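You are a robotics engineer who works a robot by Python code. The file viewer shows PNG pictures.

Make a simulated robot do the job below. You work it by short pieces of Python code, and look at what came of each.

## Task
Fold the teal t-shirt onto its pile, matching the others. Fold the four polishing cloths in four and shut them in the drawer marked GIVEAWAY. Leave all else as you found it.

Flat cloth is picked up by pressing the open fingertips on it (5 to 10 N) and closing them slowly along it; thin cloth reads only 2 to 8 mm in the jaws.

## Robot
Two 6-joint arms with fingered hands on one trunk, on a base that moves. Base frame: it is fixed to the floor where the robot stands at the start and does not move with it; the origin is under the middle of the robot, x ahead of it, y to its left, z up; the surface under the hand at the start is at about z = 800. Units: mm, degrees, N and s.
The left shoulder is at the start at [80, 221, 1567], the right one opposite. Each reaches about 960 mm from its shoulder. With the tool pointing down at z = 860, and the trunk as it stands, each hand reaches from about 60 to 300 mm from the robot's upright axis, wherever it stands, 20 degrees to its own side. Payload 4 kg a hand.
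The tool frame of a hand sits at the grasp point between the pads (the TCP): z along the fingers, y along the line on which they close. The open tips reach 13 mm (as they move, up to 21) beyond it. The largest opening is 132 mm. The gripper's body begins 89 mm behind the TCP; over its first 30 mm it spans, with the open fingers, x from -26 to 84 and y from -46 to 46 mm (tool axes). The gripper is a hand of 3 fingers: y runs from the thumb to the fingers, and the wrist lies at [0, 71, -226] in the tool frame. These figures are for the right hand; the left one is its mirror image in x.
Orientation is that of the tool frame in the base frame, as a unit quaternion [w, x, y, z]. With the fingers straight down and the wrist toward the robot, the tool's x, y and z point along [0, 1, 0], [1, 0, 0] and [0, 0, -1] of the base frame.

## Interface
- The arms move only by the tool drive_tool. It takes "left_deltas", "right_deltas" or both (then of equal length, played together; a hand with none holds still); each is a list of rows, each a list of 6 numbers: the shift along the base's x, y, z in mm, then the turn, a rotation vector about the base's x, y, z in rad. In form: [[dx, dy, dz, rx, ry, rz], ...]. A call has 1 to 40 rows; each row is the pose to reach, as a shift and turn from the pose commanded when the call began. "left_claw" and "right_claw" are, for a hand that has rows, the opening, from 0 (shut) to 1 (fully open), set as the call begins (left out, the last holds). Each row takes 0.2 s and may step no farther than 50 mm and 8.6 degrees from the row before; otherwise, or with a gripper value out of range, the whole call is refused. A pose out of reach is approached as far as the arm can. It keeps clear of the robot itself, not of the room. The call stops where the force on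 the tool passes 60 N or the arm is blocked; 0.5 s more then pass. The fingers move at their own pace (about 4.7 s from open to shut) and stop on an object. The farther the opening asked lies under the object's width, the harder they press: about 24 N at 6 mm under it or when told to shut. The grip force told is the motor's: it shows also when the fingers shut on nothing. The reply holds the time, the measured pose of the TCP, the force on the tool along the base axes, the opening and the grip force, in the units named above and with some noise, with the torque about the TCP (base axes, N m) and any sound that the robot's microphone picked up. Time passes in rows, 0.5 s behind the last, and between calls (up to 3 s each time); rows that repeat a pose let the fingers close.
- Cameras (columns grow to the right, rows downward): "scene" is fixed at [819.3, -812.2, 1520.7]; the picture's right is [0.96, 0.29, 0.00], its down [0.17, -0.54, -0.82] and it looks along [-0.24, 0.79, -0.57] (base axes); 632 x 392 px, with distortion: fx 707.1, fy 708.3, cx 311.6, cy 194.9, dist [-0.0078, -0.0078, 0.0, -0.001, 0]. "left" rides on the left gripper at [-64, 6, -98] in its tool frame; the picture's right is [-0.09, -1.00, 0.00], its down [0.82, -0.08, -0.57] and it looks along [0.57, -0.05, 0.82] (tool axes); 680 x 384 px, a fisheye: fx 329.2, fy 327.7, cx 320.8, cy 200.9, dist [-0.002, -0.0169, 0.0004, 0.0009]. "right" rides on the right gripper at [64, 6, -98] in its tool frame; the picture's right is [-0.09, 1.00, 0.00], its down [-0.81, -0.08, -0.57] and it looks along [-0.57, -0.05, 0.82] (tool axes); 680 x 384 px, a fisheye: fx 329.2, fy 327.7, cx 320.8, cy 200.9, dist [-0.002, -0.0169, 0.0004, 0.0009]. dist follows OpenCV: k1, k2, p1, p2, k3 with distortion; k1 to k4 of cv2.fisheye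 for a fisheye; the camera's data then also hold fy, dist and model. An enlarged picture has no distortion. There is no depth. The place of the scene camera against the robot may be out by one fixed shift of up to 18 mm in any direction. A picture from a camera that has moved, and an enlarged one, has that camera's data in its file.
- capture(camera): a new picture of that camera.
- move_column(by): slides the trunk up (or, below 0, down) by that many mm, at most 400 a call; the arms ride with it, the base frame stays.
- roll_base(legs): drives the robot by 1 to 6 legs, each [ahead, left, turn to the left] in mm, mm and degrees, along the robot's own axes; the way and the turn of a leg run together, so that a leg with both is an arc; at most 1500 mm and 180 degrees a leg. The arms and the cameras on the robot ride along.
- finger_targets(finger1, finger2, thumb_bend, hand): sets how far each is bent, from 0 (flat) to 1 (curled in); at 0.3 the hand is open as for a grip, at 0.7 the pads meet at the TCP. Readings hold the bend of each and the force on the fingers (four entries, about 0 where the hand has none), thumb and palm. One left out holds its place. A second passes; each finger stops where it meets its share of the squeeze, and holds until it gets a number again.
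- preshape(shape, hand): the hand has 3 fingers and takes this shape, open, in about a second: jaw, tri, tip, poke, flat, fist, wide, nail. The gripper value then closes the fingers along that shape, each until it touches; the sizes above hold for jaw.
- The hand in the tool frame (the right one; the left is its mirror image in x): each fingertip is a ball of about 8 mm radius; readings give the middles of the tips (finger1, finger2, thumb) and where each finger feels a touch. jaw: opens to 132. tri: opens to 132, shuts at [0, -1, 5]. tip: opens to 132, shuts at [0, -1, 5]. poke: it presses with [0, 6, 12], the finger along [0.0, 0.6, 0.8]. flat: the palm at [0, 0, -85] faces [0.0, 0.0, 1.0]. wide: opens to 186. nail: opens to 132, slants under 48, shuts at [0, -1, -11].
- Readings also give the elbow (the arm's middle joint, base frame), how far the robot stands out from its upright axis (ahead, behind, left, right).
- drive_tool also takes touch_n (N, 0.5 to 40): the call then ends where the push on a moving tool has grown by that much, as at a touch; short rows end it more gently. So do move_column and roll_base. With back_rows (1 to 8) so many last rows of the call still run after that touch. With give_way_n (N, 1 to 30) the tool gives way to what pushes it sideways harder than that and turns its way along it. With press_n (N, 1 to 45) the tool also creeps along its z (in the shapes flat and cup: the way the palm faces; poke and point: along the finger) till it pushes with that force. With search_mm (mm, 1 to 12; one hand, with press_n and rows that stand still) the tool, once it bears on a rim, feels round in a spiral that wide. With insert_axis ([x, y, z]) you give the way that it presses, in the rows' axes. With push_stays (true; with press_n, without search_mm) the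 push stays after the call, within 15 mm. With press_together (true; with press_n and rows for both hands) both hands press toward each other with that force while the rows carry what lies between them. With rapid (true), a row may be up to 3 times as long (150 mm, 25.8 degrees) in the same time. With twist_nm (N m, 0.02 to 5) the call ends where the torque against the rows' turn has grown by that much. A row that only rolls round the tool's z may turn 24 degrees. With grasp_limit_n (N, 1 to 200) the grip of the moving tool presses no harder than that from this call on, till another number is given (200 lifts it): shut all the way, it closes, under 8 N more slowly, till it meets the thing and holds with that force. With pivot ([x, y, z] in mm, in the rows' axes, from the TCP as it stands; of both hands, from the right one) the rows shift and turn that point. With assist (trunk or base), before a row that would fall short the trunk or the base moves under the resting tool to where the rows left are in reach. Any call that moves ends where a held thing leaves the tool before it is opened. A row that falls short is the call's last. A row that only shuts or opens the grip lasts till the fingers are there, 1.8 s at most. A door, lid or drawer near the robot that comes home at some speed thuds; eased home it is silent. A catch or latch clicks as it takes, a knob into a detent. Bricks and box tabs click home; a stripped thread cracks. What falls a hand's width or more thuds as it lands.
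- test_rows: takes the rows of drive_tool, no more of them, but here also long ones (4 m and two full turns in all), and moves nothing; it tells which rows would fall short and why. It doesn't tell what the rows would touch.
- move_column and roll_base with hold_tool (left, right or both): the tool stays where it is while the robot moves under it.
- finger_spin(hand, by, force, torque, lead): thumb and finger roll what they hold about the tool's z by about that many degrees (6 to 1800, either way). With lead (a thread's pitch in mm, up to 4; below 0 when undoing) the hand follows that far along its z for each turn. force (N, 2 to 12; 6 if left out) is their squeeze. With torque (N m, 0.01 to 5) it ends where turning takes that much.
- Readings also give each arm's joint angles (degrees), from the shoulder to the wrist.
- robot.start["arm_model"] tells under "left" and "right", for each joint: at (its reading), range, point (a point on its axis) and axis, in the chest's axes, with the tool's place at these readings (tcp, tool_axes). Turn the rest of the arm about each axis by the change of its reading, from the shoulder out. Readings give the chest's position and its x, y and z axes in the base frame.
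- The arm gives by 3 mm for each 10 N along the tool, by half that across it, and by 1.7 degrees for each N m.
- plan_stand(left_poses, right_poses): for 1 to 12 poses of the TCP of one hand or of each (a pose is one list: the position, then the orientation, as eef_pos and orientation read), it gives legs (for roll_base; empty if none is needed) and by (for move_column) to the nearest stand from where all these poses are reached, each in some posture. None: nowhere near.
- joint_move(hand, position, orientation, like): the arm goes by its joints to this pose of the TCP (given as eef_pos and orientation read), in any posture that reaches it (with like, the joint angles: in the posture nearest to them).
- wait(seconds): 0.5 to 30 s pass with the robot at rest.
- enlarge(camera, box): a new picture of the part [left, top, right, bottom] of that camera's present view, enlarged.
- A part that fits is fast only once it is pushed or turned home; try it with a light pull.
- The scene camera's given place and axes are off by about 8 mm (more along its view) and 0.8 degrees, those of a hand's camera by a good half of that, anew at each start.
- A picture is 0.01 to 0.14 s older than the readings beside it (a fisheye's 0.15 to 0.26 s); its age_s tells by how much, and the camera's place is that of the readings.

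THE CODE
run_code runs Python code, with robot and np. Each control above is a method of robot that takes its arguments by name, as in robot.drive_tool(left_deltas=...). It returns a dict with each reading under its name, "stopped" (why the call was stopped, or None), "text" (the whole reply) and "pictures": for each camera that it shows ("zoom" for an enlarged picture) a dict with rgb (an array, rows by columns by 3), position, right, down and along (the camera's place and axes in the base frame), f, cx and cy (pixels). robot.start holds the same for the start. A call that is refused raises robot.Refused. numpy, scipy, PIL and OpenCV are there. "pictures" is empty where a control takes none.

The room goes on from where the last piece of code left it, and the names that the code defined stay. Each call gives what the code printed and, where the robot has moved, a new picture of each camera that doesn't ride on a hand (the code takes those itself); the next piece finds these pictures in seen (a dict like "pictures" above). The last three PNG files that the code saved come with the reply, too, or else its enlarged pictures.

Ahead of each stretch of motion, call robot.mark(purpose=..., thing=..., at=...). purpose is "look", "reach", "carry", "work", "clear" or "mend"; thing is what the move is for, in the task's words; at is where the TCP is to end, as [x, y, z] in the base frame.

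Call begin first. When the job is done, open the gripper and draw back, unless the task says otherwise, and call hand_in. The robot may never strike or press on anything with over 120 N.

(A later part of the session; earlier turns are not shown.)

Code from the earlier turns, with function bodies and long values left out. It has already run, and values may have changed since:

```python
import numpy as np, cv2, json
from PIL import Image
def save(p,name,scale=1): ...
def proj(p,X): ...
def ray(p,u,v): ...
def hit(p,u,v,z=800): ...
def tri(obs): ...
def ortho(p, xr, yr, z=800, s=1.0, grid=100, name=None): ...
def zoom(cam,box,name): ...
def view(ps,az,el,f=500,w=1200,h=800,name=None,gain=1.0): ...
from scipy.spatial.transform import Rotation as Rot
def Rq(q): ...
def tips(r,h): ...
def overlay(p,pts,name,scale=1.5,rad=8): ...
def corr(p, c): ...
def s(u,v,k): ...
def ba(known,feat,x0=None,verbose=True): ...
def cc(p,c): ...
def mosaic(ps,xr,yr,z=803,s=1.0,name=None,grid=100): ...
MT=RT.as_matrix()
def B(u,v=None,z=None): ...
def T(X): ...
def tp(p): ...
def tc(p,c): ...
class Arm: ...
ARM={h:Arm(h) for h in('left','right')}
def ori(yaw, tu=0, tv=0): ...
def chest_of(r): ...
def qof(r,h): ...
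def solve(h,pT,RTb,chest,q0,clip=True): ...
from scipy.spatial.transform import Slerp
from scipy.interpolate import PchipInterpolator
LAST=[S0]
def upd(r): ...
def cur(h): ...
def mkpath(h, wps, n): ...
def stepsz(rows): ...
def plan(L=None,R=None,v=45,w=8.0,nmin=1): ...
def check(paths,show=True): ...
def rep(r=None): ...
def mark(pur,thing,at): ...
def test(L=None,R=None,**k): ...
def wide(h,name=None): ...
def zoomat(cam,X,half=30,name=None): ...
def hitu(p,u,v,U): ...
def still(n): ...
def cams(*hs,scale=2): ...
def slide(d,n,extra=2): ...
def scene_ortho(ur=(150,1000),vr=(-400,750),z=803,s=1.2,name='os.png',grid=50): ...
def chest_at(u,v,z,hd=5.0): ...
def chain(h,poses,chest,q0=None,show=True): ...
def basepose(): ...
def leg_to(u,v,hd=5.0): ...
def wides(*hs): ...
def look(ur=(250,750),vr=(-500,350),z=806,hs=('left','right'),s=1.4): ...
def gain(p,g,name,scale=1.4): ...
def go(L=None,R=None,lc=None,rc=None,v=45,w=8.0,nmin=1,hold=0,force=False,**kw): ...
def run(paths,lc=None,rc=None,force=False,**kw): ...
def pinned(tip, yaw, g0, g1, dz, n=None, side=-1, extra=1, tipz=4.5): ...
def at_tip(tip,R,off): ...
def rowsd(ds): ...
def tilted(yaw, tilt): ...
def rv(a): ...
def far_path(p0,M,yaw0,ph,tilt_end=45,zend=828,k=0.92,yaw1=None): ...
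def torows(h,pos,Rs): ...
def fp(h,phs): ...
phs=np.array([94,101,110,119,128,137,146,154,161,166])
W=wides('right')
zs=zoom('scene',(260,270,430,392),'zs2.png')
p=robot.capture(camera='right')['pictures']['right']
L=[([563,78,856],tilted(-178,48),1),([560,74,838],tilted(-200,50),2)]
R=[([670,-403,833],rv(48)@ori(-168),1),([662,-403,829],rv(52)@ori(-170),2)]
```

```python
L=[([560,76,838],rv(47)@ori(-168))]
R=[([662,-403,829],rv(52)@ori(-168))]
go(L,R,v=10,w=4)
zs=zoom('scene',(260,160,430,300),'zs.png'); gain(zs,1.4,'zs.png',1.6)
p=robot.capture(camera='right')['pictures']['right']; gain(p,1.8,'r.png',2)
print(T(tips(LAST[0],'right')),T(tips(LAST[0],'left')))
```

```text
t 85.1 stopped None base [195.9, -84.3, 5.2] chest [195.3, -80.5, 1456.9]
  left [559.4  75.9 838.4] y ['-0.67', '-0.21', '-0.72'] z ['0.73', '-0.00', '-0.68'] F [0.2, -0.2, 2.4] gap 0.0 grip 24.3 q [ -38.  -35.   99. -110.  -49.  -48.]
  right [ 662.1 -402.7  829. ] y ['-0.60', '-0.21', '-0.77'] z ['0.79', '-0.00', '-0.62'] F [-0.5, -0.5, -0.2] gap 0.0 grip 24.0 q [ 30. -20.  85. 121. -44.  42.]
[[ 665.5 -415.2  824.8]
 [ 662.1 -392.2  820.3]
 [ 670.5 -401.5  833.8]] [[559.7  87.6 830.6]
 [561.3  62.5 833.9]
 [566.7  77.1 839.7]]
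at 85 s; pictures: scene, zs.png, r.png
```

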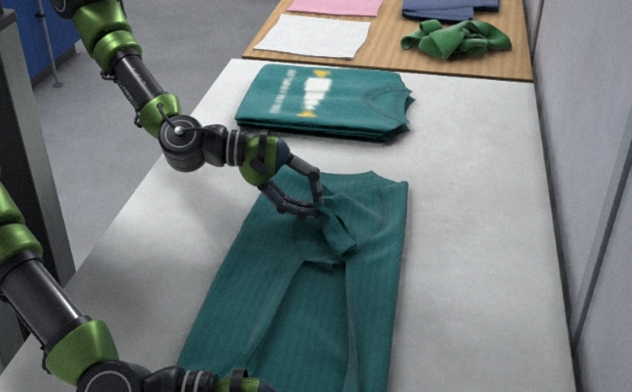

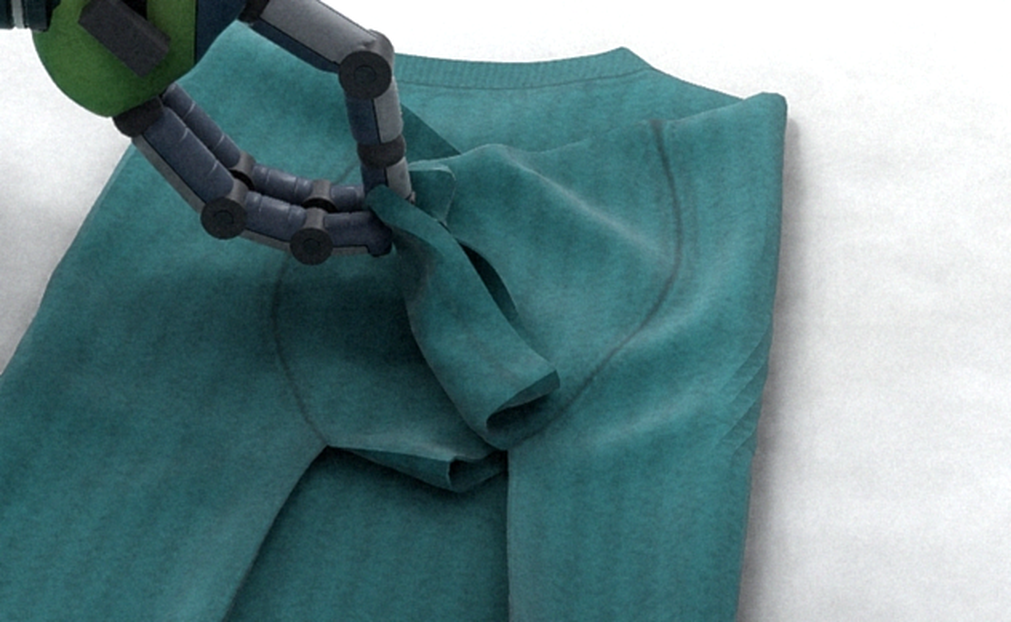

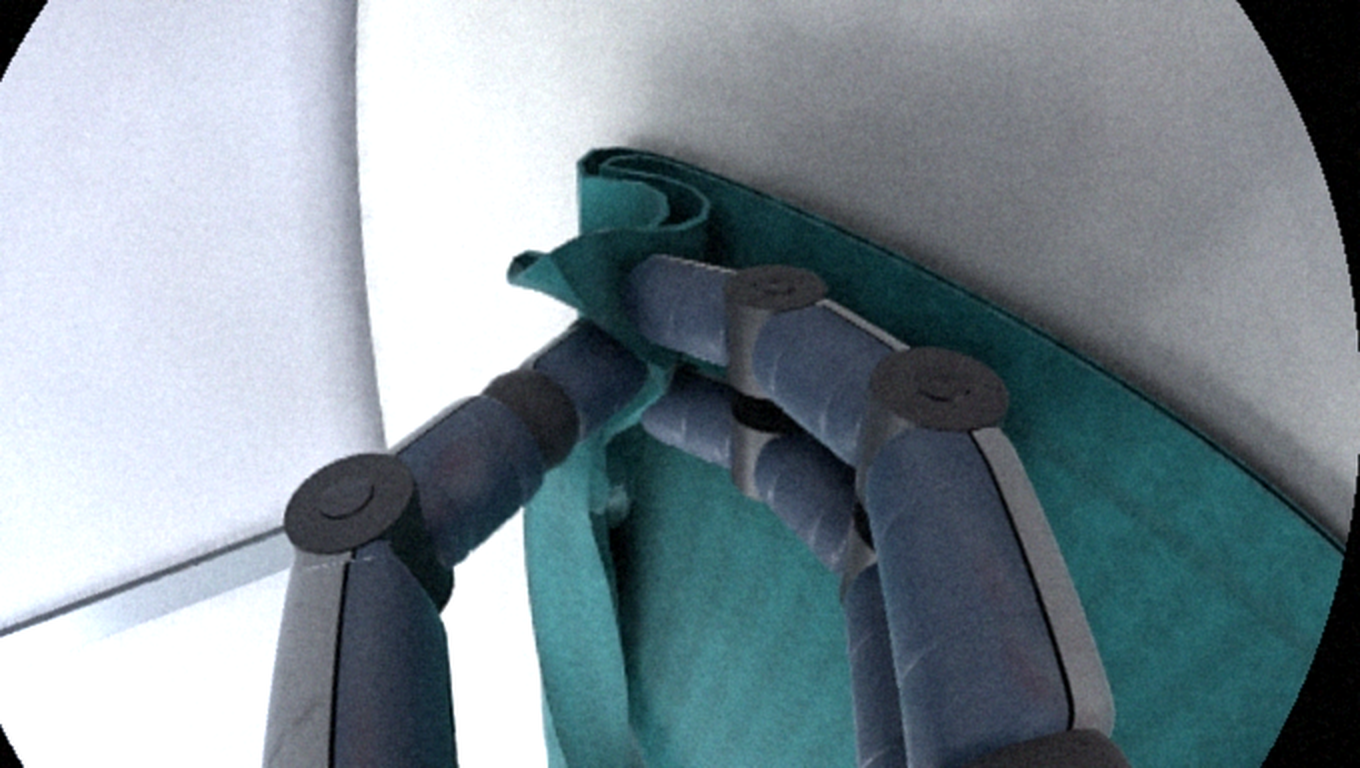

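```python
mark('clear','teal t-shirt',[600,-403,860])
L=[([559,76,843],rv(40)@ori(-168),1),([553,76,836],rv(14)@ori(-166),2.3),([505,76,832],rv(8)@ori(-164),3.8),([495,70,880],rv(5)@ori(-160),5)]
R=[([663,-403,833],rv(44)@ori(-168),1),([668,-403,828],rv(14)@ori(-168),2.3),([612,-403,824],rv(4)@ori(-165),3.8),([590,-398,870],rv(4)@ori(-160),5)]
go(L,R,lc=0.17,rc=0.17,v=20,w=8)
zs=zoom('scene',(260,160,430,300),'zs.png'); gain(zs,1.4,'zs.png',1.6)
scene_ortho(ur=(350,800),vr=(-350,350),z=808,s=1.7)
W=wides('right'); im=ortho(W['right'],(380,800),(-480,-100),z=808,s=2.2,grid=50); Image.fromarray(np.clip(im*1.6,0,255).astype(np.uint8)).save('o2.png')
```

```text
t 89.4 stopped None base [195.9, -84.3, 5.2] chest [195.5, -80.7, 1456.9]
  left [495.   69.9 879.2] y ['-0.94', '-0.34', '-0.08'] z ['0.09', '0.00', '-1.00'] F [-0.2, 0.1, -0.9] gap 22.6 grip 0.1 q [ -29.  -34.  126.  -35.  -63. -122.]
  right [ 589.6 -398.3  870.1] y ['-0.94', '-0.34', '-0.07'] z ['0.08', '0.00', '-1.00'] F [0.3, -0.1, -0.5] gap 22.6 grip 0.0 q [ 24. -19. 115.  31. -64. 130.]
at 89 s; pictures: scene, zs.png, os.png, o2.png
```

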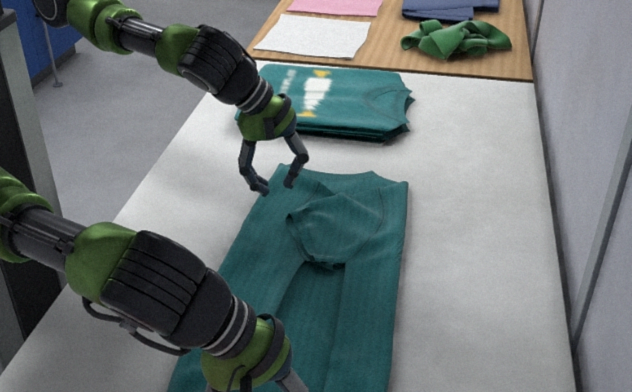

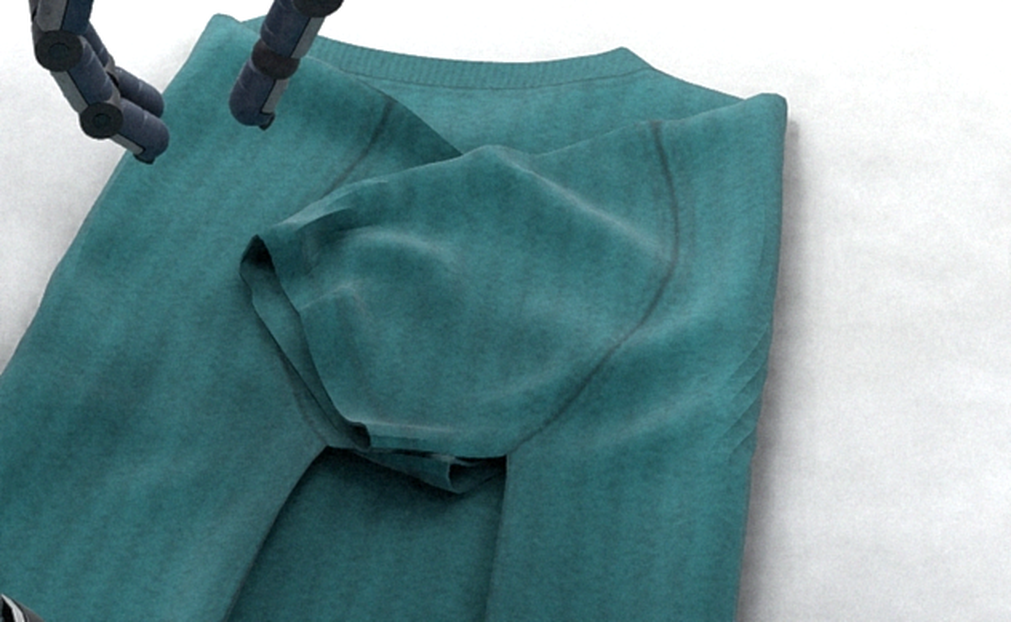

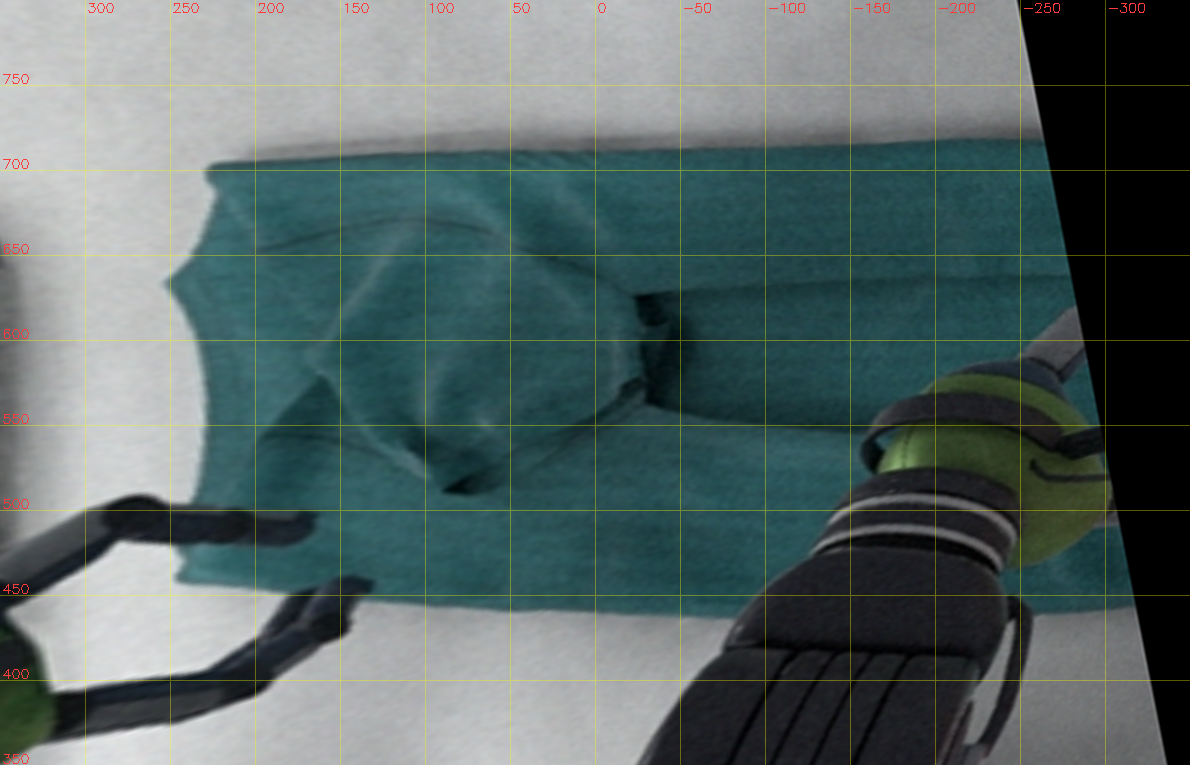

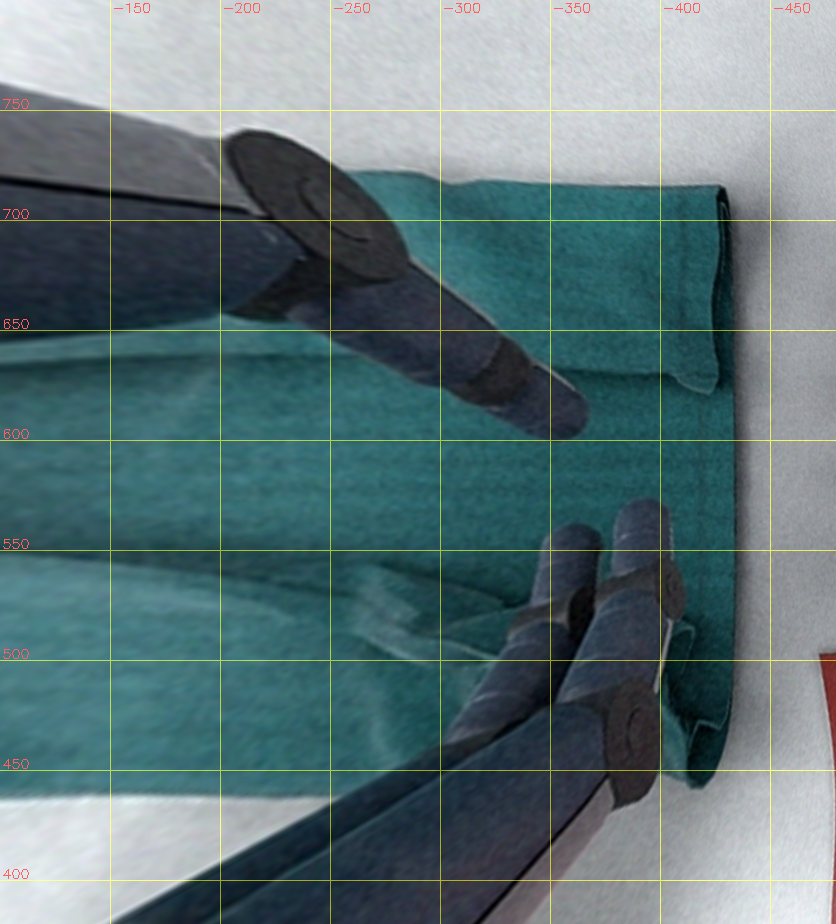

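```python
def ru(a): return Rot.from_rotvec([np.radians(a),0,0]).as_matrix()   # fingers swing toward +v
def skel(h,q,chest):
    x,R,pts,_=ARM[h].fk(q); c,C=chest
    P_=[pts[1],pts[2],pts[3],pts[4],x+R@[0,10,-140],x+R@[0,0,-30]]
    cam=x+R@[(-64 if h=='left' else 64),6,-105]
    segs=[(P_[0],P_[1],70),(P_[1],P_[2],65),(P_[2],P_[3],55),(P_[3],P_[4],55),(P_[4],P_[5],45),(cam,cam,25)]
    return [(T(c+C@a),T(c+C@b),r) for a,b,r in segs]
def sdist(A,Bb):
    t=np.linspace(0,1,12)[:,None]; m=1e9
    for a,b,r in A:
        for c,d,s_ in Bb:
            m=min(m,np.linalg.norm((a+t*(b-a))[:,None]-(c+t*(d-c))[None],axis=2).min()-r-s_)
    return m
def sim(steps,q=None,sub=6):
    # steps: (chest, (pL,RL), (pR,RR))
    q=q or {h:qof(LAST[0],h) for h in('left','right')}; prev=None
    for c,l,r in steps:
        worst={'left':[0,99],'right':[0,99]}; dmin=1e9
        for k in range(1,sub+1):
            f=k/sub
            cf=c if prev is None else (prev[0][0]+(c[0]-prev[0][0])*f,Slerp([0,1],Rot.from_matrix([prev[0][1],c[1]]))(f).as_matrix())
            for i,(h,(p,R)) in enumerate((('left',l),('right',r))):
                if prev is not None:
                    p0,R0_=prev[1+i]; pp=np.array(p0)+(np.array(p)-p0)*f; RR=Slerp([0,1],Rot.from_matrix([R0_,R]))(f).as_matrix()
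                else: pp,RR=np.array(p,float),R
                q[h],e=solve(h,pp,RR,cf,q[h]); worst[h]=[max(worst[h][0],e),min(worst[h][1],ARM[h].margin(q[h]))]
            dmin=min(dmin,sdist(skel('left',q['left'],cf),skel('right',q['right'],cf)))
        prev=(c,l,r); cu=T(c[0])
        print('ch',cu.round(),'gap %.0f'%dmin,*['| %s %s e%.0f m%.0f el%s'%(h[0],q[h].round().astype(int),*worst[h],(skel(h,q[h],c)[1][0]-cu).round().astype(int)) for h in q])
    return q
c0=chest_of(LAST[0])
for zc_ in(1457,1530):
    c1=chest_at(188,-270,zc_); c2=chest_at(188,200,zc_)
    print(zc_)
    sim([(c0,cur('left'),cur('right')),
     (c1,([685,-405,870],ori(-90)),([480,-405,870],ori(-90))),
     (c1,([685,-405,818],ori(-90)),([480,-405,818],ori(-90))),
     (c1,([685,-350,930],ru(-5)@ori(-90)),([480,-350,930],ru(-5)@ori(-90))),
     (c1,([685,-300,1000],ru(-20)@ori(-90)),([480,-300,1000],ru(-20)@ori(-90))),
     (c2,([685,60,1000],ru(-30)@ori(-90)),([480,60,1000],ru(-30)@ori(-90))),
     (c2,([685,153,845],ru(-45)@ori(-90)),([480,153,845],ru(-45)@ori(-90))),
     (c2,([685,230,835],ru(-5)@ori(-90)),([480,230,835],ru(-5)@ori(-90)))])
```

```text
1457
ch [ 188.  -97. 1457.] gap 271 | l [ -28  -34  126  -35  -63 -123] e0 m21 el[ -82  304 -333] | r [ 24 -18 114  31 -64 130] e0 m33 el[   3 -189 -368]
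ch [ 188. -270. 1457.] gap 27 | l [ -45   40   39  -28 -108  -47] e0 m4 el[ 265   29 -262] | r [ -4 -26 121  40 -91  96] e0 m24 el[ -51 -230 -355]
ch [ 188. -270. 1457.] gap 22 | l [-45  48  16 -27 -94 -39] e10 m9 el[ 288    5 -224] | r [ -4 -25 111  40 -85  91] e0 m25 el[ -47 -230 -356]
ch [ 188. -270. 1457.] gap -9 | l [ -40   27   72  -30 -116  -61] e21 m-1 el[ 233   89 -315] | r [-23 -22 129  32 -92 118] e0 m18 el[ -20 -261 -362]
ch [ 188. -270. 1457.] gap -41 | l [ -30   20   97  -21 -116  -71] e48 m-1 el[ 217  140 -339] | r [ -43   -8  131   15 -109  140] e0 m6 el[  68 -229 -376]
ch [ 188.  200. 1457.] gap -34 | l [ -36   25   88   -9 -116  -58] e44 m-1 el[ 231  107 -323] | r [ -31  -15  136   10 -116  126] e0 m-1 el[  26 -251 -372]
ch [ 188.  200. 1457.] gap -38 | l [-21  11  78   5 -88 -70] e0 m1 el[ 177  183 -360] | r [-53  -4  96  -3 -96 142] e0 m3 el[  84 -210 -376]
ch [ 188.  200. 1457.] gap -33 | l [ -30   17   72  -31 -106  -64] e0 m9 el[ 201  149 -347] | r [-43 -13 107  27 -70 129] e0 m23 el[  40 -254 -373]
1530
ch [ 188.  -97. 1457.] gap 271 | l [ -28  -34  126  -35  -63 -123] e0 m21 el[ -82  304 -333] | r [ 24 -18 114  31 -64 130] e0 m33 el[   3 -189 -368]
ch [ 188. -270. 1530.] gap 16 | l [-45  43  22 -26 -95 -40] e19 m13 el[ 276   18 -246] | r [ -4 -24 107  40 -82  89] e0 m33 el[ -43 -229 -358]
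ch [ 188. -270. 1530.] gap 11 | l [-45  40  22 -25 -92 -38] e49 m20 el[ 266   28 -261] | r [ -4 -22  97  41 -76  83] e0 m34 el[ -28 -228 -362]
ch [ 188. -270. 1530.] gap 12 | l [ -40   28   59  -28 -109  -54] e31 m6 el[ 236   87 -313] | r [-23 -23 117  32 -81 112] e0 m30 el[ -25 -263 -361]
ch [ 188. -270. 1530.] gap -28 | l [ -30   17   88  -19 -114  -67] e0 m1 el[ 202  149 -347] | r [-43 -12 121  15 -96 136] e0 m19 el[  47 -247 -375]
ch [ 188.  200. 1530.] gap -21 | l [ -36   23   79   -8 -107  -56] e0 m2 el[ 221  114 -330] | r [ -31  -19  126    9 -102  124] e0 m13 el[   4 -265 -367]
ch [ 188.  200. 1530.] gap -23 | l [-21  14  61   5 -74 -71] e0 m13 el[ 196  176 -354] | r [-53  -2  81  -3 -83 143] e0 m16 el[  92 -199 -375]
ch [ 188.  200. 1530.] gap -22 | l [-30  20  54 -30 -93 -57] e0 m22 el[ 219  138 -338] | r [-43 -12  93  29 -59 123] e0 m31 el[  48 -247 -375]
at 89 s; pictures: none, as the robot has not moved
```

```python
def boxd(p,lo,hi): return np.linalg.norm(np.maximum(0,np.maximum(lo-p,p-hi)))
def score(steps,q0):
    q=dict(q0); m=99; g=1e9; em=0; bd=1e9; st=99
    for c,l,r in steps:
        for h,(p,R) in(('left',l),('right',r)):
            q[h],e=ARM[h].ik(c[1].T@(B(p)-c[0]),c[1].T@MT@R,q[h],it=25); em=max(em,e); m=min(m,ARM[h].margin(q[h])); st=min(st,q[h][2])
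            el=ARM[h].fk(q[h])[2][2]; bd=min(bd,boxd(el,np.array([-220,-110,-900]),np.array([-30,110,0])))
            if em>5: return -100-em,None
        g=min(g,sdist(skel('left',q['left'],c),skel('right',q['right'],c)))
    return min(m,g/2,(bd-70)/2,st-15),(round(m),round(g),round(bd),round(st))
res=[]
qa={'left':np.array([0,10,80,-35,-90,-80.]),'right':np.array([0,10,80,35,-90,80.])}
for dh in(-25,-35,-45):
  for zc_ in(1457,1510,1567):
    for v1 in(-150,-75,0,75):
      for v2 in(v1,150,225,300):
        c1=chest_at(175,v1,zc_,5+dh); c2=chest_at(175,v2,zc_,5+dh)
        def both(v,z,t,c): return (c,([685,v,z],ru(-t)@ori(-90)),([480,v,z],ru(-t)@ori(-90)))
        vm=-290; vm2=vm+(v2-v1)
        st=[both(-405,818,0,c1),both(-350,930,5,c1),both(vm,990,15,c1),both(vm2,990,15,c2),both((vm2+153)/2,980,30,c2),both(153,845,45,c2),both(220,835,5,c2)]
        s_,inf=score(st,qa); res.append((s_,dh,zc_,v1,v2,inf))
res.sort(key=lambda a:-a[0])
for a in res[:12]: print(a)
```

```text
(np.float64(-111.22459625970068), -35, 1510, -150, -150, None)
(np.float64(-111.22459625970068), -35, 1510, -150, 150, None)
(np.float64(-111.22459625970068), -35, 1510, -150, 225, None)
(np.float64(-111.22459625970068), -35, 1510, -150, 300, None)
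(np.float64(-113.80606942538039), -25, 1457, -150, -150, None)
(np.float64(-113.80606942538039), -25, 1457, -150, 150, None)
(np.float64(-113.80606942538039), -25, 1457, -150, 225, None)
(np.float64(-113.80606942538039), -25, 1457, -150, 300, None)
(np.float64(-121.53130003321476), -45, 1567, -150, -150, None)
(np.float64(-121.53130003321476), -45, 1567, -150, 150, None)
(np.float64(-121.53130003321476), -45, 1567, -150, 225, None)
(np.float64(-121.53130003321476), -45, 1567, -150, 300, None)
at 89 s; pictures: none, as the robot has not moved
```

```python
def show(steps,q):
    q=dict(q)
    for c,l,r in steps:
        o=[]
        for h,(p,R) in(('left',l),('right',r)):
            q[h],e=ARM[h].ik(c[1].T@(B(p)-c[0]),c[1].T@MT@R,q[h],it=80,clip=False)
            o.append('| %s %s e%.0f m%.0f el%s'%(h[0],q[h].round().astype(int),e,ARM[h].margin(q[h]),ARM[h].fk(q[h])[2][2].round().astype(int)))
        print(np.round(l[0]),'gap %.0f'%sdist(skel('left',q['left'],c),skel('right',q['right'],c)),*o)
for yl_,yr_ in((-90,-90),(90,90),(90,-90)):
  print(yl_,yr_)
  c1=chest_at(175,-150,1500,5-35); c2=chest_at(175,250,1500,5-35)
  def both(v,z,t,c): return (c,([685,v,z],ru(-t)@ori(yl_)),([480,v,z],ru(-t)@ori(yr_)))
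  st=[both(-405,818,0,c1),both(-350,930,5,c1),both(-290,990,15,c1),both(110,990,15,c2),both(153,845,45,c2),both(220,835,5,c2)]
  show(st,{'left':np.array([0,10,80,35*np.sign(yl_),-90,yl_*1.]),'right':np.array([0,10,80,-35*np.sign(yr_),-90,-yr_*1.])})
```

```text
-90 -90
[ 685 -405  818] gap 24 | l [-20  49   3 -21 -87 -27] e4 m1 el[ 365  114 -214] | r [-20   2  80  38 -94  73] e0 m21 el[ 122 -204 -373]
[ 685 -350  930] gap 27 | l [-15  81 -53 -25 -59 -21] e0 m-55 el[437 121 -20] | r [ -31   -1  104   36 -102   94] e0 m13 el[ 100 -206 -375]
[ 685 -290  990] gap 27 | l [ -7  94 -78 -31 -38 -20] e0 m-80 el[443 177  65] | r [ -46    1  112   26 -106  110] e0 m9 el[ 109 -186 -373]
[685 110 990] gap 27 | l [ -7  94 -78 -31 -38 -20] e0 m-80 el[443 177  65] | r [ -46    1  112   26 -106  110] e0 m9 el[ 109 -186 -373]
[685 153 845] gap 27 | l [  14   68  -65 -109    5   41] e0 m-67 el[ 427  307 -102] | r [-68  10  72  -4 -85 123] e0 m30 el[ 116 -123 -361]
[685 220 835] gap 27 | l [  1  70 -60 -46 -42 -13] e0 m-62 el[440 226 -91] | r [-56   3  83  34 -75 105] e0 m40 el[ 108 -173 -372]
90 90
[ 685 -405  818] gap 38 | l [-10  14  65  34 -54 121] e0 m51 el[ 200  199 -354] | r [-41   0  83 -40 -88 -80] e0 m27 el[ 104 -196 -375]
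[ 685 -350  930] gap 18 | l [ -3   4  96  36 -72 125] e0 m43 el[ 138  218 -371] | r [ -52    1   99  -46 -109  -85] e0 m6 el[ 103 -187 -374]
[ 685 -290  990] gap -7 | l [ 10  -3 110  49 -81 119] e0 m34 el[  93  224 -376] | r [ -65    7   98  -58 -123  -86] e0 m-8 el[ 113 -143 -366]
[685 110 990] gap -7 | l [ 10  -3 110  49 -81 119] e0 m34 el[  93  224 -376] | r [ -65    7   98  -58 -123  -86] e0 m-8 el[ 113 -143 -366]
[685 153 845] gap -49 | l [ 31  -2  69  87 -84  67] e0 m31 el[  96  232 -376] | r [ -77   39    8  -53 -115  -36] e22 m-0 el[ 133   36 -269]
[685 220 835] gap -59 | l [ 22  -7  91  45 -77  96] e0 m38 el[  70  218 -376] | r [-73  65 -41 -39 -63 -22] e0 m-43 el[ 182  120 -120]
90 -90
[ 685 -405  818] gap 66 | l [-10  14  65  34 -54 121] e0 m51 el[ 200  199 -354] | r [-20   2  80  38 -94  73] e0 m21 el[ 122 -204 -373]
[ 685 -350  930] gap 66 | l [ -3   4  96  36 -72 125] e0 m43 el[ 138  218 -371] | r [ -31   -1  104   36 -102   94] e0 m13 el[ 100 -206 -375]
[ 685 -290  990] gap 66 | l [ 10  -3 110  49 -81 119] e0 m34 el[  93  224 -376] | r [ -46    1  112   26 -106  110] e0 m9 el[ 109 -186 -373]
[685 110 990] gap 66 | l [ 10  -3 110  49 -81 119] e0 m34 el[  93  224 -376] | r [ -46    1  112   26 -106  110] e0 m9 el[ 109 -186 -373]
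[685 153 845] gap -3 | l [ 31  -2  69  87 -84  67] e0 m31 el[  96  232 -376] | r [-68  10  72  -4 -85 123] e0 m30 el[ 116 -123 -361]
[685 220 835] gap 53 | l [ 22  -7  91  45 -77  96] e0 m38 el[  70  218 -376] | r [-56   3  83  34 -75 105] e0 m40 el[ 108 -173 -372]
at 89 s; pictures: none, as the robot has not moved
```

```python
res=[]
for yl_,yr_ in((-90,-90),(90,-90)):
 qa={'left':np.array([0,10,80,35*np.sign(yl_),-90,yl_*1.]),'right':np.array([0,10,80,-35*np.sign(yr_),-90,-yr_*1.])}
 for dh in(-15,-30,-45):
  for zc_ in(1457,1510):
    for v1 in(-280,-220,-160,-80):
      for v2 in(150,225,300):
        c1=chest_at(175,v1,zc_,5+dh); c2=chest_at(175,v2,zc_,5+dh)
        def both(v,z,t,c): return (c,([685,v,z],ru(-t)@ori(yl_)),([480,v,z],ru(-t)@ori(yr_)))
        vm=-300; vm2=vm+(v2-v1)
        if vm2>130: continue
        st=[both(-405,818,0,c1),both(-360,910,5,c1),both(vm,965,18,c1),both(vm2,965,18,c2),both((vm2+153)/2,930,30,c2),both(153,845,40,c2),both(220,835,5,c2)]
        s_,inf=score(st,qa); res.append((round(s_,1),yl_,dh,zc_,v1,v2,inf))
res.sort(key=lambda a:-a[0])
for y in(-90,90):
    for a in [a for a in res if a[1]==y][:8]: print(a)
```

```text
(np.float64(-26.7), -90, -15, 1510, -280, 150, (0, -53, 144, 24))
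(np.float64(-34.2), -90, -30, 1510, -280, 150, (-1, -68, 145, 54))
(np.float64(-46.0), -90, -45, 1510, -280, 150, (-1, -92, 117, 52))
(np.float64(-106.6), -90, -30, 1510, -220, 150, None)
(np.float64(-117.0), -90, -45, 1510, -220, 150, None)
(np.float64(-120.3), -90, -45, 1510, -160, 150, None)
(np.float64(-120.3), -90, -45, 1510, -160, 225, None)
(np.float64(-122.0), -90, -30, 1510, -160, 150, None)
(np.float64(12.6), 90, -15, 1510, -160, 225, (15, 25, 133, 36))
(np.float64(9.4), 90, -30, 1510, -80, 300, (9, 51, 151, 36))
(np.float64(9.2), 90, -45, 1510, -80, 300, (9, 24, 134, 59))
(np.float64(6.7), 90, -15, 1457, -160, 225, (7, 31, 128, 55))
(np.float64(5.5), 90, -30, 1457, -160, 225, (6, 11, 145, 72))
(np.float64(2.8), 90, -30, 1510, -160, 225, (14, 6, 147, 59))
(np.float64(2.8), 90, -30, 1510, -80, 225, (9, 6, 147, 36))
(np.float64(1.3), 90, -45, 1457, -80, 300, (1, 30, 126, 72))
at 89 s; pictures: none, as the robot has not moved
```

```python
import time
rng=np.random.default_rng(0)
def pair(mid,yaw,tilt,types,c,half=100):
    # bundle's held edge: centre mid; yaw 0 = chest faces -v (edge along u); tilt: fingers swing toward the chest side
    Z=Rot.from_rotvec([0,0,np.radians(yaw)]).as_matrix(); d=Z@[half,0,0]
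    return (c,(np.array(mid)+d,Z@ru(-tilt)@ori(types[0])),(np.array(mid)-d,Z@ru(-tilt)@ori(types[1])))
def dense(keys,types,n=3):
    out=[]
    for i,k in enumerate(keys):
        k=np.array(k,float)
        for j in ([n] if i==0 else range(1,n+1)):
            a=k if i==0 else np.array(keys[i-1],float)+(k-np.array(keys[i-1],float))*j/n
            out.append(pair(a[:3],a[3],a[4],types,chest_at(a[5],a[6],a[7],5+a[8])))
    return out
def q0s(t): return {'left':np.array([0,10,80,35*np.sign(t[0]),-90,t[0]*1.]),'right':np.array([0,10,80,-35*np.sign(t[1]),-90,-t[1]*1.])}
def keysfor(x):
    vb,dh,z1,t1,v1,t2,u2,ub,vb2,t3,yw=x
    return [[580,-95,825,0,0,175,vb,z1,dh],[580,-40,950,0,t1*.6,175,vb,z1,dh],
      [570,v1,1190-(1567-z1),yw,t1,175,vb,z1,dh],[570,v1,1190,yw,t1,175,vb,1567,dh],
      [u2,508,1190,90,t2,ub,vb2,1567,0],[u2-20,508,1150,90,t2,ub,vb2,1567,0],[470,508,1030,90,(t2+t3)/2,ub,vb2,1567,0],[345,508,860,90,t3,ub,vb2,1567,0],[290,508,855,90,10,ub,vb2,1567,0]]
lo=np.array([0,-55,1450,0,-60,0,600,-120,250,40,0]); hi=np.array([300,-10,1567,80,200,90,690,180,520,70,40])
def search(types,N=260):
    best=(-1e9,None,None)
    for i in range(N):
        x=lo+(hi-lo)*rng.random(len(lo)) if (i<N*.4 or best[1] is None) else np.clip(best[1]+(hi-lo)*rng.normal(size=len(lo))*0.12*(rng.random(len(lo))<.5),lo,hi)
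        if x[7]>-70 and x[8]>340: x[8]=340
        s_,inf=score(dense(keysfor(x),types,2),q0s(types))
        if s_>best[0]: best=(s_,x,inf)
    return best
t0=time.time()
for types in((90,-90),(90,90),(-90,-90)):
    print(types,search(types),time.time()-t0)
```

```text
(90, -90) (np.float64(-105.08917110333175), array([ 129.1,  -11.5, 1515.8,   20.7,    2.8,   79.9,  620.3,  -82.6,  327.8,   57.6,   22.2]), None) 3.789628744125366
(90, 90) (np.float64(10.967539892701076), array([ 275.3,  -45.8, 1501. ,   19. ,   23.4,   50.2,  655.2, -120. ,  258.3,   40.8,   24.2]), (11, 36, 93, 26)) 11.746819019317627
(-90, -90) (np.float64(-105.13527165784585), array([  33.9,  -51.2, 1485.3,   22.3,  193.7,   72.5,  601.9,  100.1,  295.4,   44.9,   30.7]), None) 14.397160053253174
at 89 s; pictures: none, as the robot has not moved
```

```python
lo=np.array([0,-60,1450,0,-60,0,600,-200,150,30,0]); hi=np.array([320,-10,1567,80,200,90,690,180,520,70,50])
b=search((90,90),900); print(b)
show(dense(keysfor(b[1]),(90,90),2),q0s((90,90)))
print()
def hemsteps(x,types=(90,-90)):
    dh,zc_,v1,v2,vm,t1=x
    c1=chest_at(175,v1,zc_,5+dh); c2=chest_at(175,v2,zc_,5+dh)
    def both(v,z,t,c): return (c,([683,v,z],ru(-t)@ori(types[0])),([478,v,z],ru(-t)@ori(types[1])))
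    vm2=vm+(v2-v1)
    return [both(-405,818,0,c1),both(-360,910,t1*.3,c1),both(vm,975,t1,c1),both(vm2,975,t1,c2),both((vm2+153)/2+10,925,30,c2),both(153,845,40,c2),both(165,835,12,c2),both(225,835,5,c2)]
lo2=np.array([-50,1457,-250,100,-310,5]); hi2=np.array([0,1567,0,300,-200,30])
for types in((90,-90),(90,90)):
    best=(-1e9,None,None)
    for i in range(900):
        x=lo2+(hi2-lo2)*rng.random(6) if i<300 else np.clip(best[1]+(hi2-lo2)*rng.normal(size=6)*.1,lo2,hi2)
        if x[4]+x[3]-x[2]>70: continue
        s_,inf=score(hemsteps(x,types),q0s(types))
        if s_>best[0]: best=(s_,x,inf)
    print(types,best); show(hemsteps(best[1],types),q0s(types))
```

```text
(np.float64(19.120213331223596), array([ 309.8,  -44.1, 1509. ,   26.8,    4.7,   49.7,  664.2, -151.5,  284.7,   30. ,   16. ]), (19, 39, 116, 38))
[680. -95. 825.] gap 61 | l [-12  31  38  34 -40 125] e0 m36 el[ 295  175 -302] | r [-27   8  72 -40 -72 -97] e0 m43 el[ 157 -179 -365]
[680. -68. 888.] gap 48 | l [ -8  17  69  36 -51 128] e0 m44 el[ 219  201 -347] | r [-35   5  85 -48 -83 -96] e0 m32 el[ 131 -182 -370]
[680. -40. 950.] gap 39 | l [ -3   9  87  42 -57 127] e0 m45 el[ 172  215 -364] | r [-43   3  94 -56 -94 -97] e0 m21 el[ 120 -180 -371]
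[ 674.   -4. 1041.] gap 56 | l [ -1   2 109  37 -61 140] e0 m32 el[ 127  220 -373] | r [ -47    1  110  -61  -96 -111] e0 m19 el[ 109 -186 -373]
[ 666.   32. 1132.] gap 72 | l [  1  -2 127  31 -65 153] e0 m19 el[ 102  221 -375] | r [ -50    2  123  -65  -95 -126] e0 m20 el[ 110 -180 -373]
[ 666.   32. 1161.] gap 72 | l [  1  -2 127  31 -65 153] e0 m19 el[ 102  221 -375] | r [ -50    2  123  -65  -95 -126] e0 m20 el[ 110 -180 -373]
[ 666.   32. 1190.] gap 72 | l [  1  -2 127  31 -65 153] e0 m19 el[ 102  221 -375] | r [ -50    2  123  -65  -95 -126] e0 m20 el[ 110 -180 -373]
[ 677.  336. 1190.] gap 65 | l [ 19   0 118  44 -52 142] e0 m29 el[ 112  233 -374] | r [ -52   15   99  -69  -75 -120] e0 m40 el[ 160 -114 -351]
[ 664.  608. 1190.] gap 87 | l [ 11  25  78  41 -17 140] e0 m32 el[ 262  257 -324] | r [-33  43  47 -89 -33 -90] e0 m45 el[ 312  -65 -247]
[ 654.  608. 1170.] gap 86 | l [ 11  23  78  47 -16 134] e0 m38 el[ 251  256 -331] | r [-34  42  46 -93 -34 -87] e0 m44 el[ 305  -66 -254]
[ 644.  608. 1150.] gap 86 | l [ 12  21  77  54 -14 127] e0 m45 el[ 241  254 -336] | r [-34  40  45 -96 -35 -83] e0 m43 el[ 299  -68 -261]
[ 557.  608. 1090.] gap 85 | l [ 14   8  87  51 -18 129] e0 m43 el[ 165  242 -365] | r [-39  27  60 -85 -39 -93] e0 m58 el[ 235  -91 -315]
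[ 470.  608. 1030.] gap 82 | l [ 16  -3  94  56 -20 123] e0 m49 el[  94  226 -376] | r [-45  18  68 -80 -45 -94] e0 m62 el[ 183 -115 -345]
[408. 608. 945.] gap 79 | l [ 19  -8  87  75 -19 101] e0 m58 el[  61  216 -376] | r [-49  15  60 -83 -48 -83] e0 m58 el[ 163 -120 -352]
[345. 608. 860.] gap 77 | l [ 23 -11  77  95 -21  76] e0 m55 el[  47  209 -375] | r [-54  16  44 -87 -50 -68] e0 m42 el[ 159 -105 -348]
[318. 608. 858.] gap 77 | l [ 22 -12  83  57 -23 113] e0 m54 el[  38  205 -374] | r [-54  13  54 -69 -49 -85] e0 m52 el[ 148 -121 -355]
[290. 608. 855.] gap 77 | l [ 22 -12  87  33 -31 136] e0 m36 el[  36  205 -374] | r [-53  12  59 -53 -50 -99] e0 m54 el[ 146 -127 -358]

(90, -90) (np.float64(14.520280808537706), array([ -25.4, 1538.1, -125.3,  252.7, -310. ,   26. ]), (15, 29, 149, 31))
[ 683 -405  818] gap 66 | l [-22  31  31  44 -39 108] e0 m29 el[ 285  136 -300] | r [ -6  -2  78  37 -92  66] e0 m23 el[ 103 -218 -375]
[ 683 -360  910] gap 66 | l [-16  13  74  41 -58 118] e0 m54 el[ 190  189 -357] | r [-18  -8 101  32 -97  86] e0 m18 el[  65 -225 -376]
[ 683. -310.  975.] gap 66 | l [ -3   2  91  62 -65 106] e0 m50 el[ 125  218 -373] | r [ -39   -6  110   14 -100  107] e0 m15 el[  75 -222 -376]
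[683.  68. 975.] gap 66 | l [ -3   2  91  62 -65 106] e0 m50 el[ 125  218 -373] | r [ -39   -6  110   14 -100  107] e0 m15 el[  75 -222 -376]
[683. 121. 925.] gap 66 | l [  5  -1  84  71 -69  90] e0 m46 el[ 107  224 -375] | r [-50  -3  98   9 -91 115] e0 m24 el[  88 -207 -376]
[683 153 845] gap 29 | l [ 14   5  57  86 -76  63] e0 m39 el[ 142  238 -370] | r [-60   5  74   0 -79 124] e0 m36 el[ 111 -161 -370]
[683 165 835] gap 66 | l [  4   2  73  55 -64  91] e0 m51 el[ 127  224 -373] | r [-46  -3  84  28 -72 104] e0 m43 el[  89 -207 -376]
[683 225 835] gap 66 | l [  9  -1  78  46 -69  93] e0 m46 el[ 110  226 -375] | r [-50  -1  81  34 -68 105] e0 m47 el[  97 -195 -375]
(90, 90) (np.float64(-12.259031346974794), array([ -30.9, 1529.1,  -62.2,  300. , -310. ,   30. ]), (-1, -25, 148, 15))
[ 683 -405  818] gap 70 | l [-21  45   5  55 -28  97] e4 m3 el[ 348  115 -236] | r [-24  -2  79 -41 -76 -87] e0 m39 el[ 101 -210 -375]
[ 683 -360  910] gap 86 | l [-15  72 -47 113 -35  31] e0 m-49 el[430 124 -81] | r [-37  -4  95 -49 -95 -87] e0 m20 el[  84 -215 -376]
[ 683. -310.  975.] gap 93 | l [ -3  76 -66 120 -64  10] e0 m-68 el[447 199 -51] | r [ -55    0   93  -69 -113  -84] e0 m2 el[  99 -188 -374]
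[683.  52. 975.] gap 93 | l [ -3  76 -66 120 -64  10] e0 m-68 el[447 199 -51] | r [ -55    0   93  -69 -113  -84] e0 m2 el[  99 -188 -374]
[683. 113. 925.] gap 94 | l [  4  69 -61 114 -67   7] e0 m-63 el[ 437  249 -100] | r [ -62    6   78  -64 -117  -72] e0 m-2 el[ 111 -154 -369]
[683 153 845] gap 91 | l [ 14  49 -37 104 -77  12] e0 m-39 el[ 375  297 -214] | r [ -70   27   26  -56 -112  -42] e0 m3 el[ 146  -31 -317]
[683 165 835] gap 93 | l [  4  61 -51 109 -48  12] e0 m-53 el[ 422  243 -145] | r [ -62    8   68  -44 -104  -59] e0 m11 el[ 117 -144 -366]
[683 225 835] gap 94 | l [  9  64 -57 105 -43  10] e0 m-59 el[ 424  273 -131] | r [ -66   10   67  -37 -104  -55] e0 m11 el[ 118 -128 -362]
at 89 s; pictures: none, as the robot has not moved
```

```python
def fkT(h,q,chest):
    x,R,_,_=ARM[h].fk(q); return T(chest[0]+chest[1]@x),MT.T@chest[1]@R
def jwps(h,p,R,qguess,k=8,lift=0):
    c=chest_of(LAST[0]); q0=qof(LAST[0],h); q1,e=solve(h,p,R,c,np.array(qguess,float))
    assert e<2,(h,e,q1)
    p0,_=cur(h); err=p0-fkT(h,q0,c)[0]; out=[]
    for i in range(1,k+1):
        f=i/k; x,Rr=fkT(h,q0+(q1-q0)*f,c); out.append((x+err*(1-f)+[0,0,lift*np.sin(np.pi*f)],Rr))
    out[-1]=(np.array(p,float),R)
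    return out,q1
def mixed(h,p,R,qguess,k=8,mix=0.5,lift=0):
    # orientation as in a joint move, position between that move's and the straight line
    w,q1=jwps(h,p,R,qguess,k); p0=cur(h)[0]
    return [((1-mix)*x+mix*(p0+(np.array(p)-p0)*(i+1)/k)+[0,0,lift*np.sin(np.pi*(i+1)/k)],Rr) for i,(x,Rr) in enumerate(w)]
mark('reach','teal t-shirt',[683,-400,870])
r=upd(robot.move_column(by=75)); 
r=upd(robot.roll_base(legs=[leg_to(175,-125,-20)])); rep(r); print(basepose())
L=mixed('left',[683,-400,868],ori(90),[-22,25,50,44,-45,110],mix=0.4); R=mixed('right',[478,-400,868],ori(-90),[-6,-2,85,37,-95,70],k=4,mix=1)
for w in L: print(w[0].round(),w[1][:,2].round(2))
test(L,R,w=8.5)
```

```text
t 92.8 stopped None base [185.5, -104.5, -20.3] chest [185.4, -105.6, 1531.7]
  left [ 524.8 -103.   954.4] y ['-0.99', '0.10', '-0.08'] z ['0.08', '-0.04', '-1.00'] F [0.1, -0.1, 0.2] gap 22.6 grip 0.1 q [ -29.  -34.  126.  -35.  -63. -122.]
  right [ 408.5 -566.7  945.3] y ['-0.99', '0.10', '-0.07'] z ['0.07', '-0.03', '-1.00'] F [-0.1, -0.6, 0.1] gap 22.6 grip 0.1 q [ 24. -19. 115.  31. -64. 130.]
(array([ 175.7, -120.3]), -20.3)
[ 535. -175.  935.] [-0.  -0.4 -0.9]
[ 561. -239.  931.] [ 0.1 -0.7 -0.7]
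[ 601. -286.  932.] [ 0.3 -0.8 -0.5]
[ 644. -315.  926.] [ 0.6 -0.7 -0.4]
[ 679. -332.  910.] [ 0.8 -0.5 -0.5]
[ 697. -346.  889.] [ 0.7 -0.2 -0.7]
[ 696. -366.  871.] [ 0.4 -0.  -0.9]
[ 683. -400.  868.] [ 0.  0. -1.]
Traceback (most recent call last):
  File "code59", line 21, in <module>
    test(L,R,w=8.5)
    ~~~~^^^^^^^^^^^
  File "code16", line 3, in test
    rows,paths=plan(L,R,**k); check(paths)
               ~~~~^^^^^^^^^
  File "code15", line 35, in plan
    raise Exception('too long')
Exception: too long
at 93 s; pictures: scene
```

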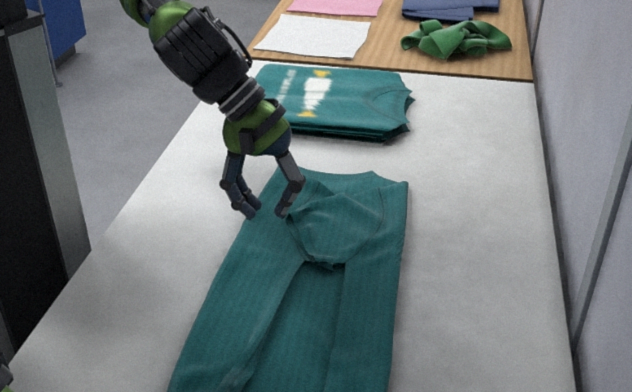

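```python
def mkpath(h,wps,n):
    p0,Rr=cur(h); Ps=[p0]; Rs=[Rr]
    for w in wps:
        Ps.append(np.array(w[0],float)); Rs.append(Rs[-1] if w[1] is None else w[1])
    Ps=np.array(Ps); RR=Rot.from_matrix(np.array(Rs))
    if len(wps[0])>2: t=np.r_[0,[w[2] for w in wps]]
    else:
        d=np.maximum(np.linalg.norm(np.diff(Ps,axis=0),axis=1)/50,np.degrees((RR[1:]*RR[:-1].inv()).magnitude())/8.6)+1e-3
        t=np.r_[0,np.cumsum(d)]
    t=t/t[-1]
    i=np.arange(n); wt=np.minimum(1,np.minimum(i+1,n-i)*0.38); s=np.clip(np.cumsum(wt)/wt.sum(),0,1)
    return PchipInterpolator(t,Ps)(s),Slerp(t,RR)(s).as_matrix()
def gap(paths):
    c=chest_of(LAST[0]); q={h:qof(LAST[0],h) for h in('left','right')}; n=len(list(paths.values())[0][0]); g=[]
    for i in range(n):
        for h in paths: q[h],e=solve(h,paths[h][0][i],paths[h][1][i],c,q[h])
        g.append(sdist(skel('left',q['left'],c),skel('right',q['right'],c)))
    return round(min(g))
def test(L=None,R=None,**k):
    rows,paths=plan(L,R,**k); check(paths); print('gap',gap(paths))
    t=robot.test_rows(**{h+'_deltas':r for h,r in rows.items()})['text']
    print('\n'.join(l for l in t.split('\n') if 'fingertips at' not in l))
test(L,R,w=8.5)
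```

```text
left n 37 max err 0 min margin 22 q min [ -28.  -33.   54.  -34.  -62. -121.] max [-20.  23. 125.  34. -51. 122.] end [-22.  23.  54.  34. -51. 122.]
right n 37 max err 0 min margin 16 q min [ -6. -18.  90.  31. -99.  72.] max [ 23.  -4. 114.  38. -65. 130.] end [ -6.  -4.  90.  38. -99.  72.]
gap 56
every row is in reach
at 93 s; pictures: scene
```

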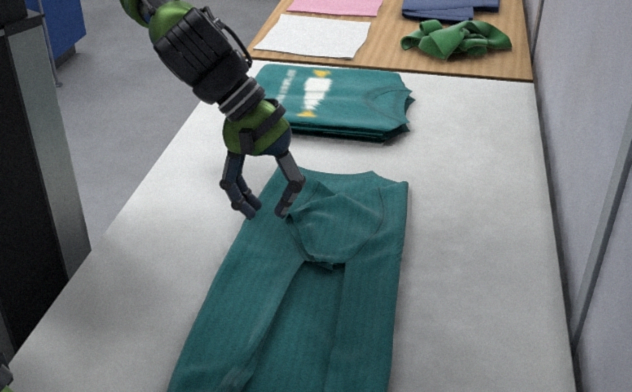

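```python
go(L,R,lc=0.38,rc=0.38,w=8.5)
def lookg(h,ur,vr,z=806,s=2.5,g=1.6,name=None):
    Wd=tc(wide(h),h); F=tc(robot.capture(camera=h)['pictures'][h],h)
    a=ortho(Wd,ur,vr,z=z,s=s,grid=50); b=ortho(F,ur,vr,z=z,s=s,grid=50); m=ortho(F,ur,vr,z=z,s=s,grid=0).sum(2)>25
    m=cv2.erode(m.astype(np.uint8),np.ones((9,9)))>0
    a[m]=b[m]; Image.fromarray(np.clip(a*float(g),0,255).astype(np.uint8)).save(name or 'o_'+h+'.png'); return Wd,F
lookg('left',(400,780),(-520,-150),g=1.3); lookg('right',(380,660),(-520,-200),s=3);
```

```text
t 100.8 stopped None base [185.4, -104.5, -20.3] chest [187.3, -107.7, 1531.7]
  left [ 683.5 -400.5  868. ] y ['-0.00', '1.00', '0.01'] z ['0.00', '0.01', '-1.00'] F [0.1, 0.0, -0.3] gap 50.1 grip 0.0 q [-22.  22.  56.  33. -52. 123.]
  right [ 477.6 -400.4  867.4] y ['0.00', '-1.00', '-0.00'] z ['-0.00', '0.00', '-1.00'] F [0.0, -0.4, 0.2] gap 49.9 grip 0.0 q [  -6.   -5.   91.   38. -100.   72.]
at 101 s; pictures: scene, o_left.png, o_right.png
```

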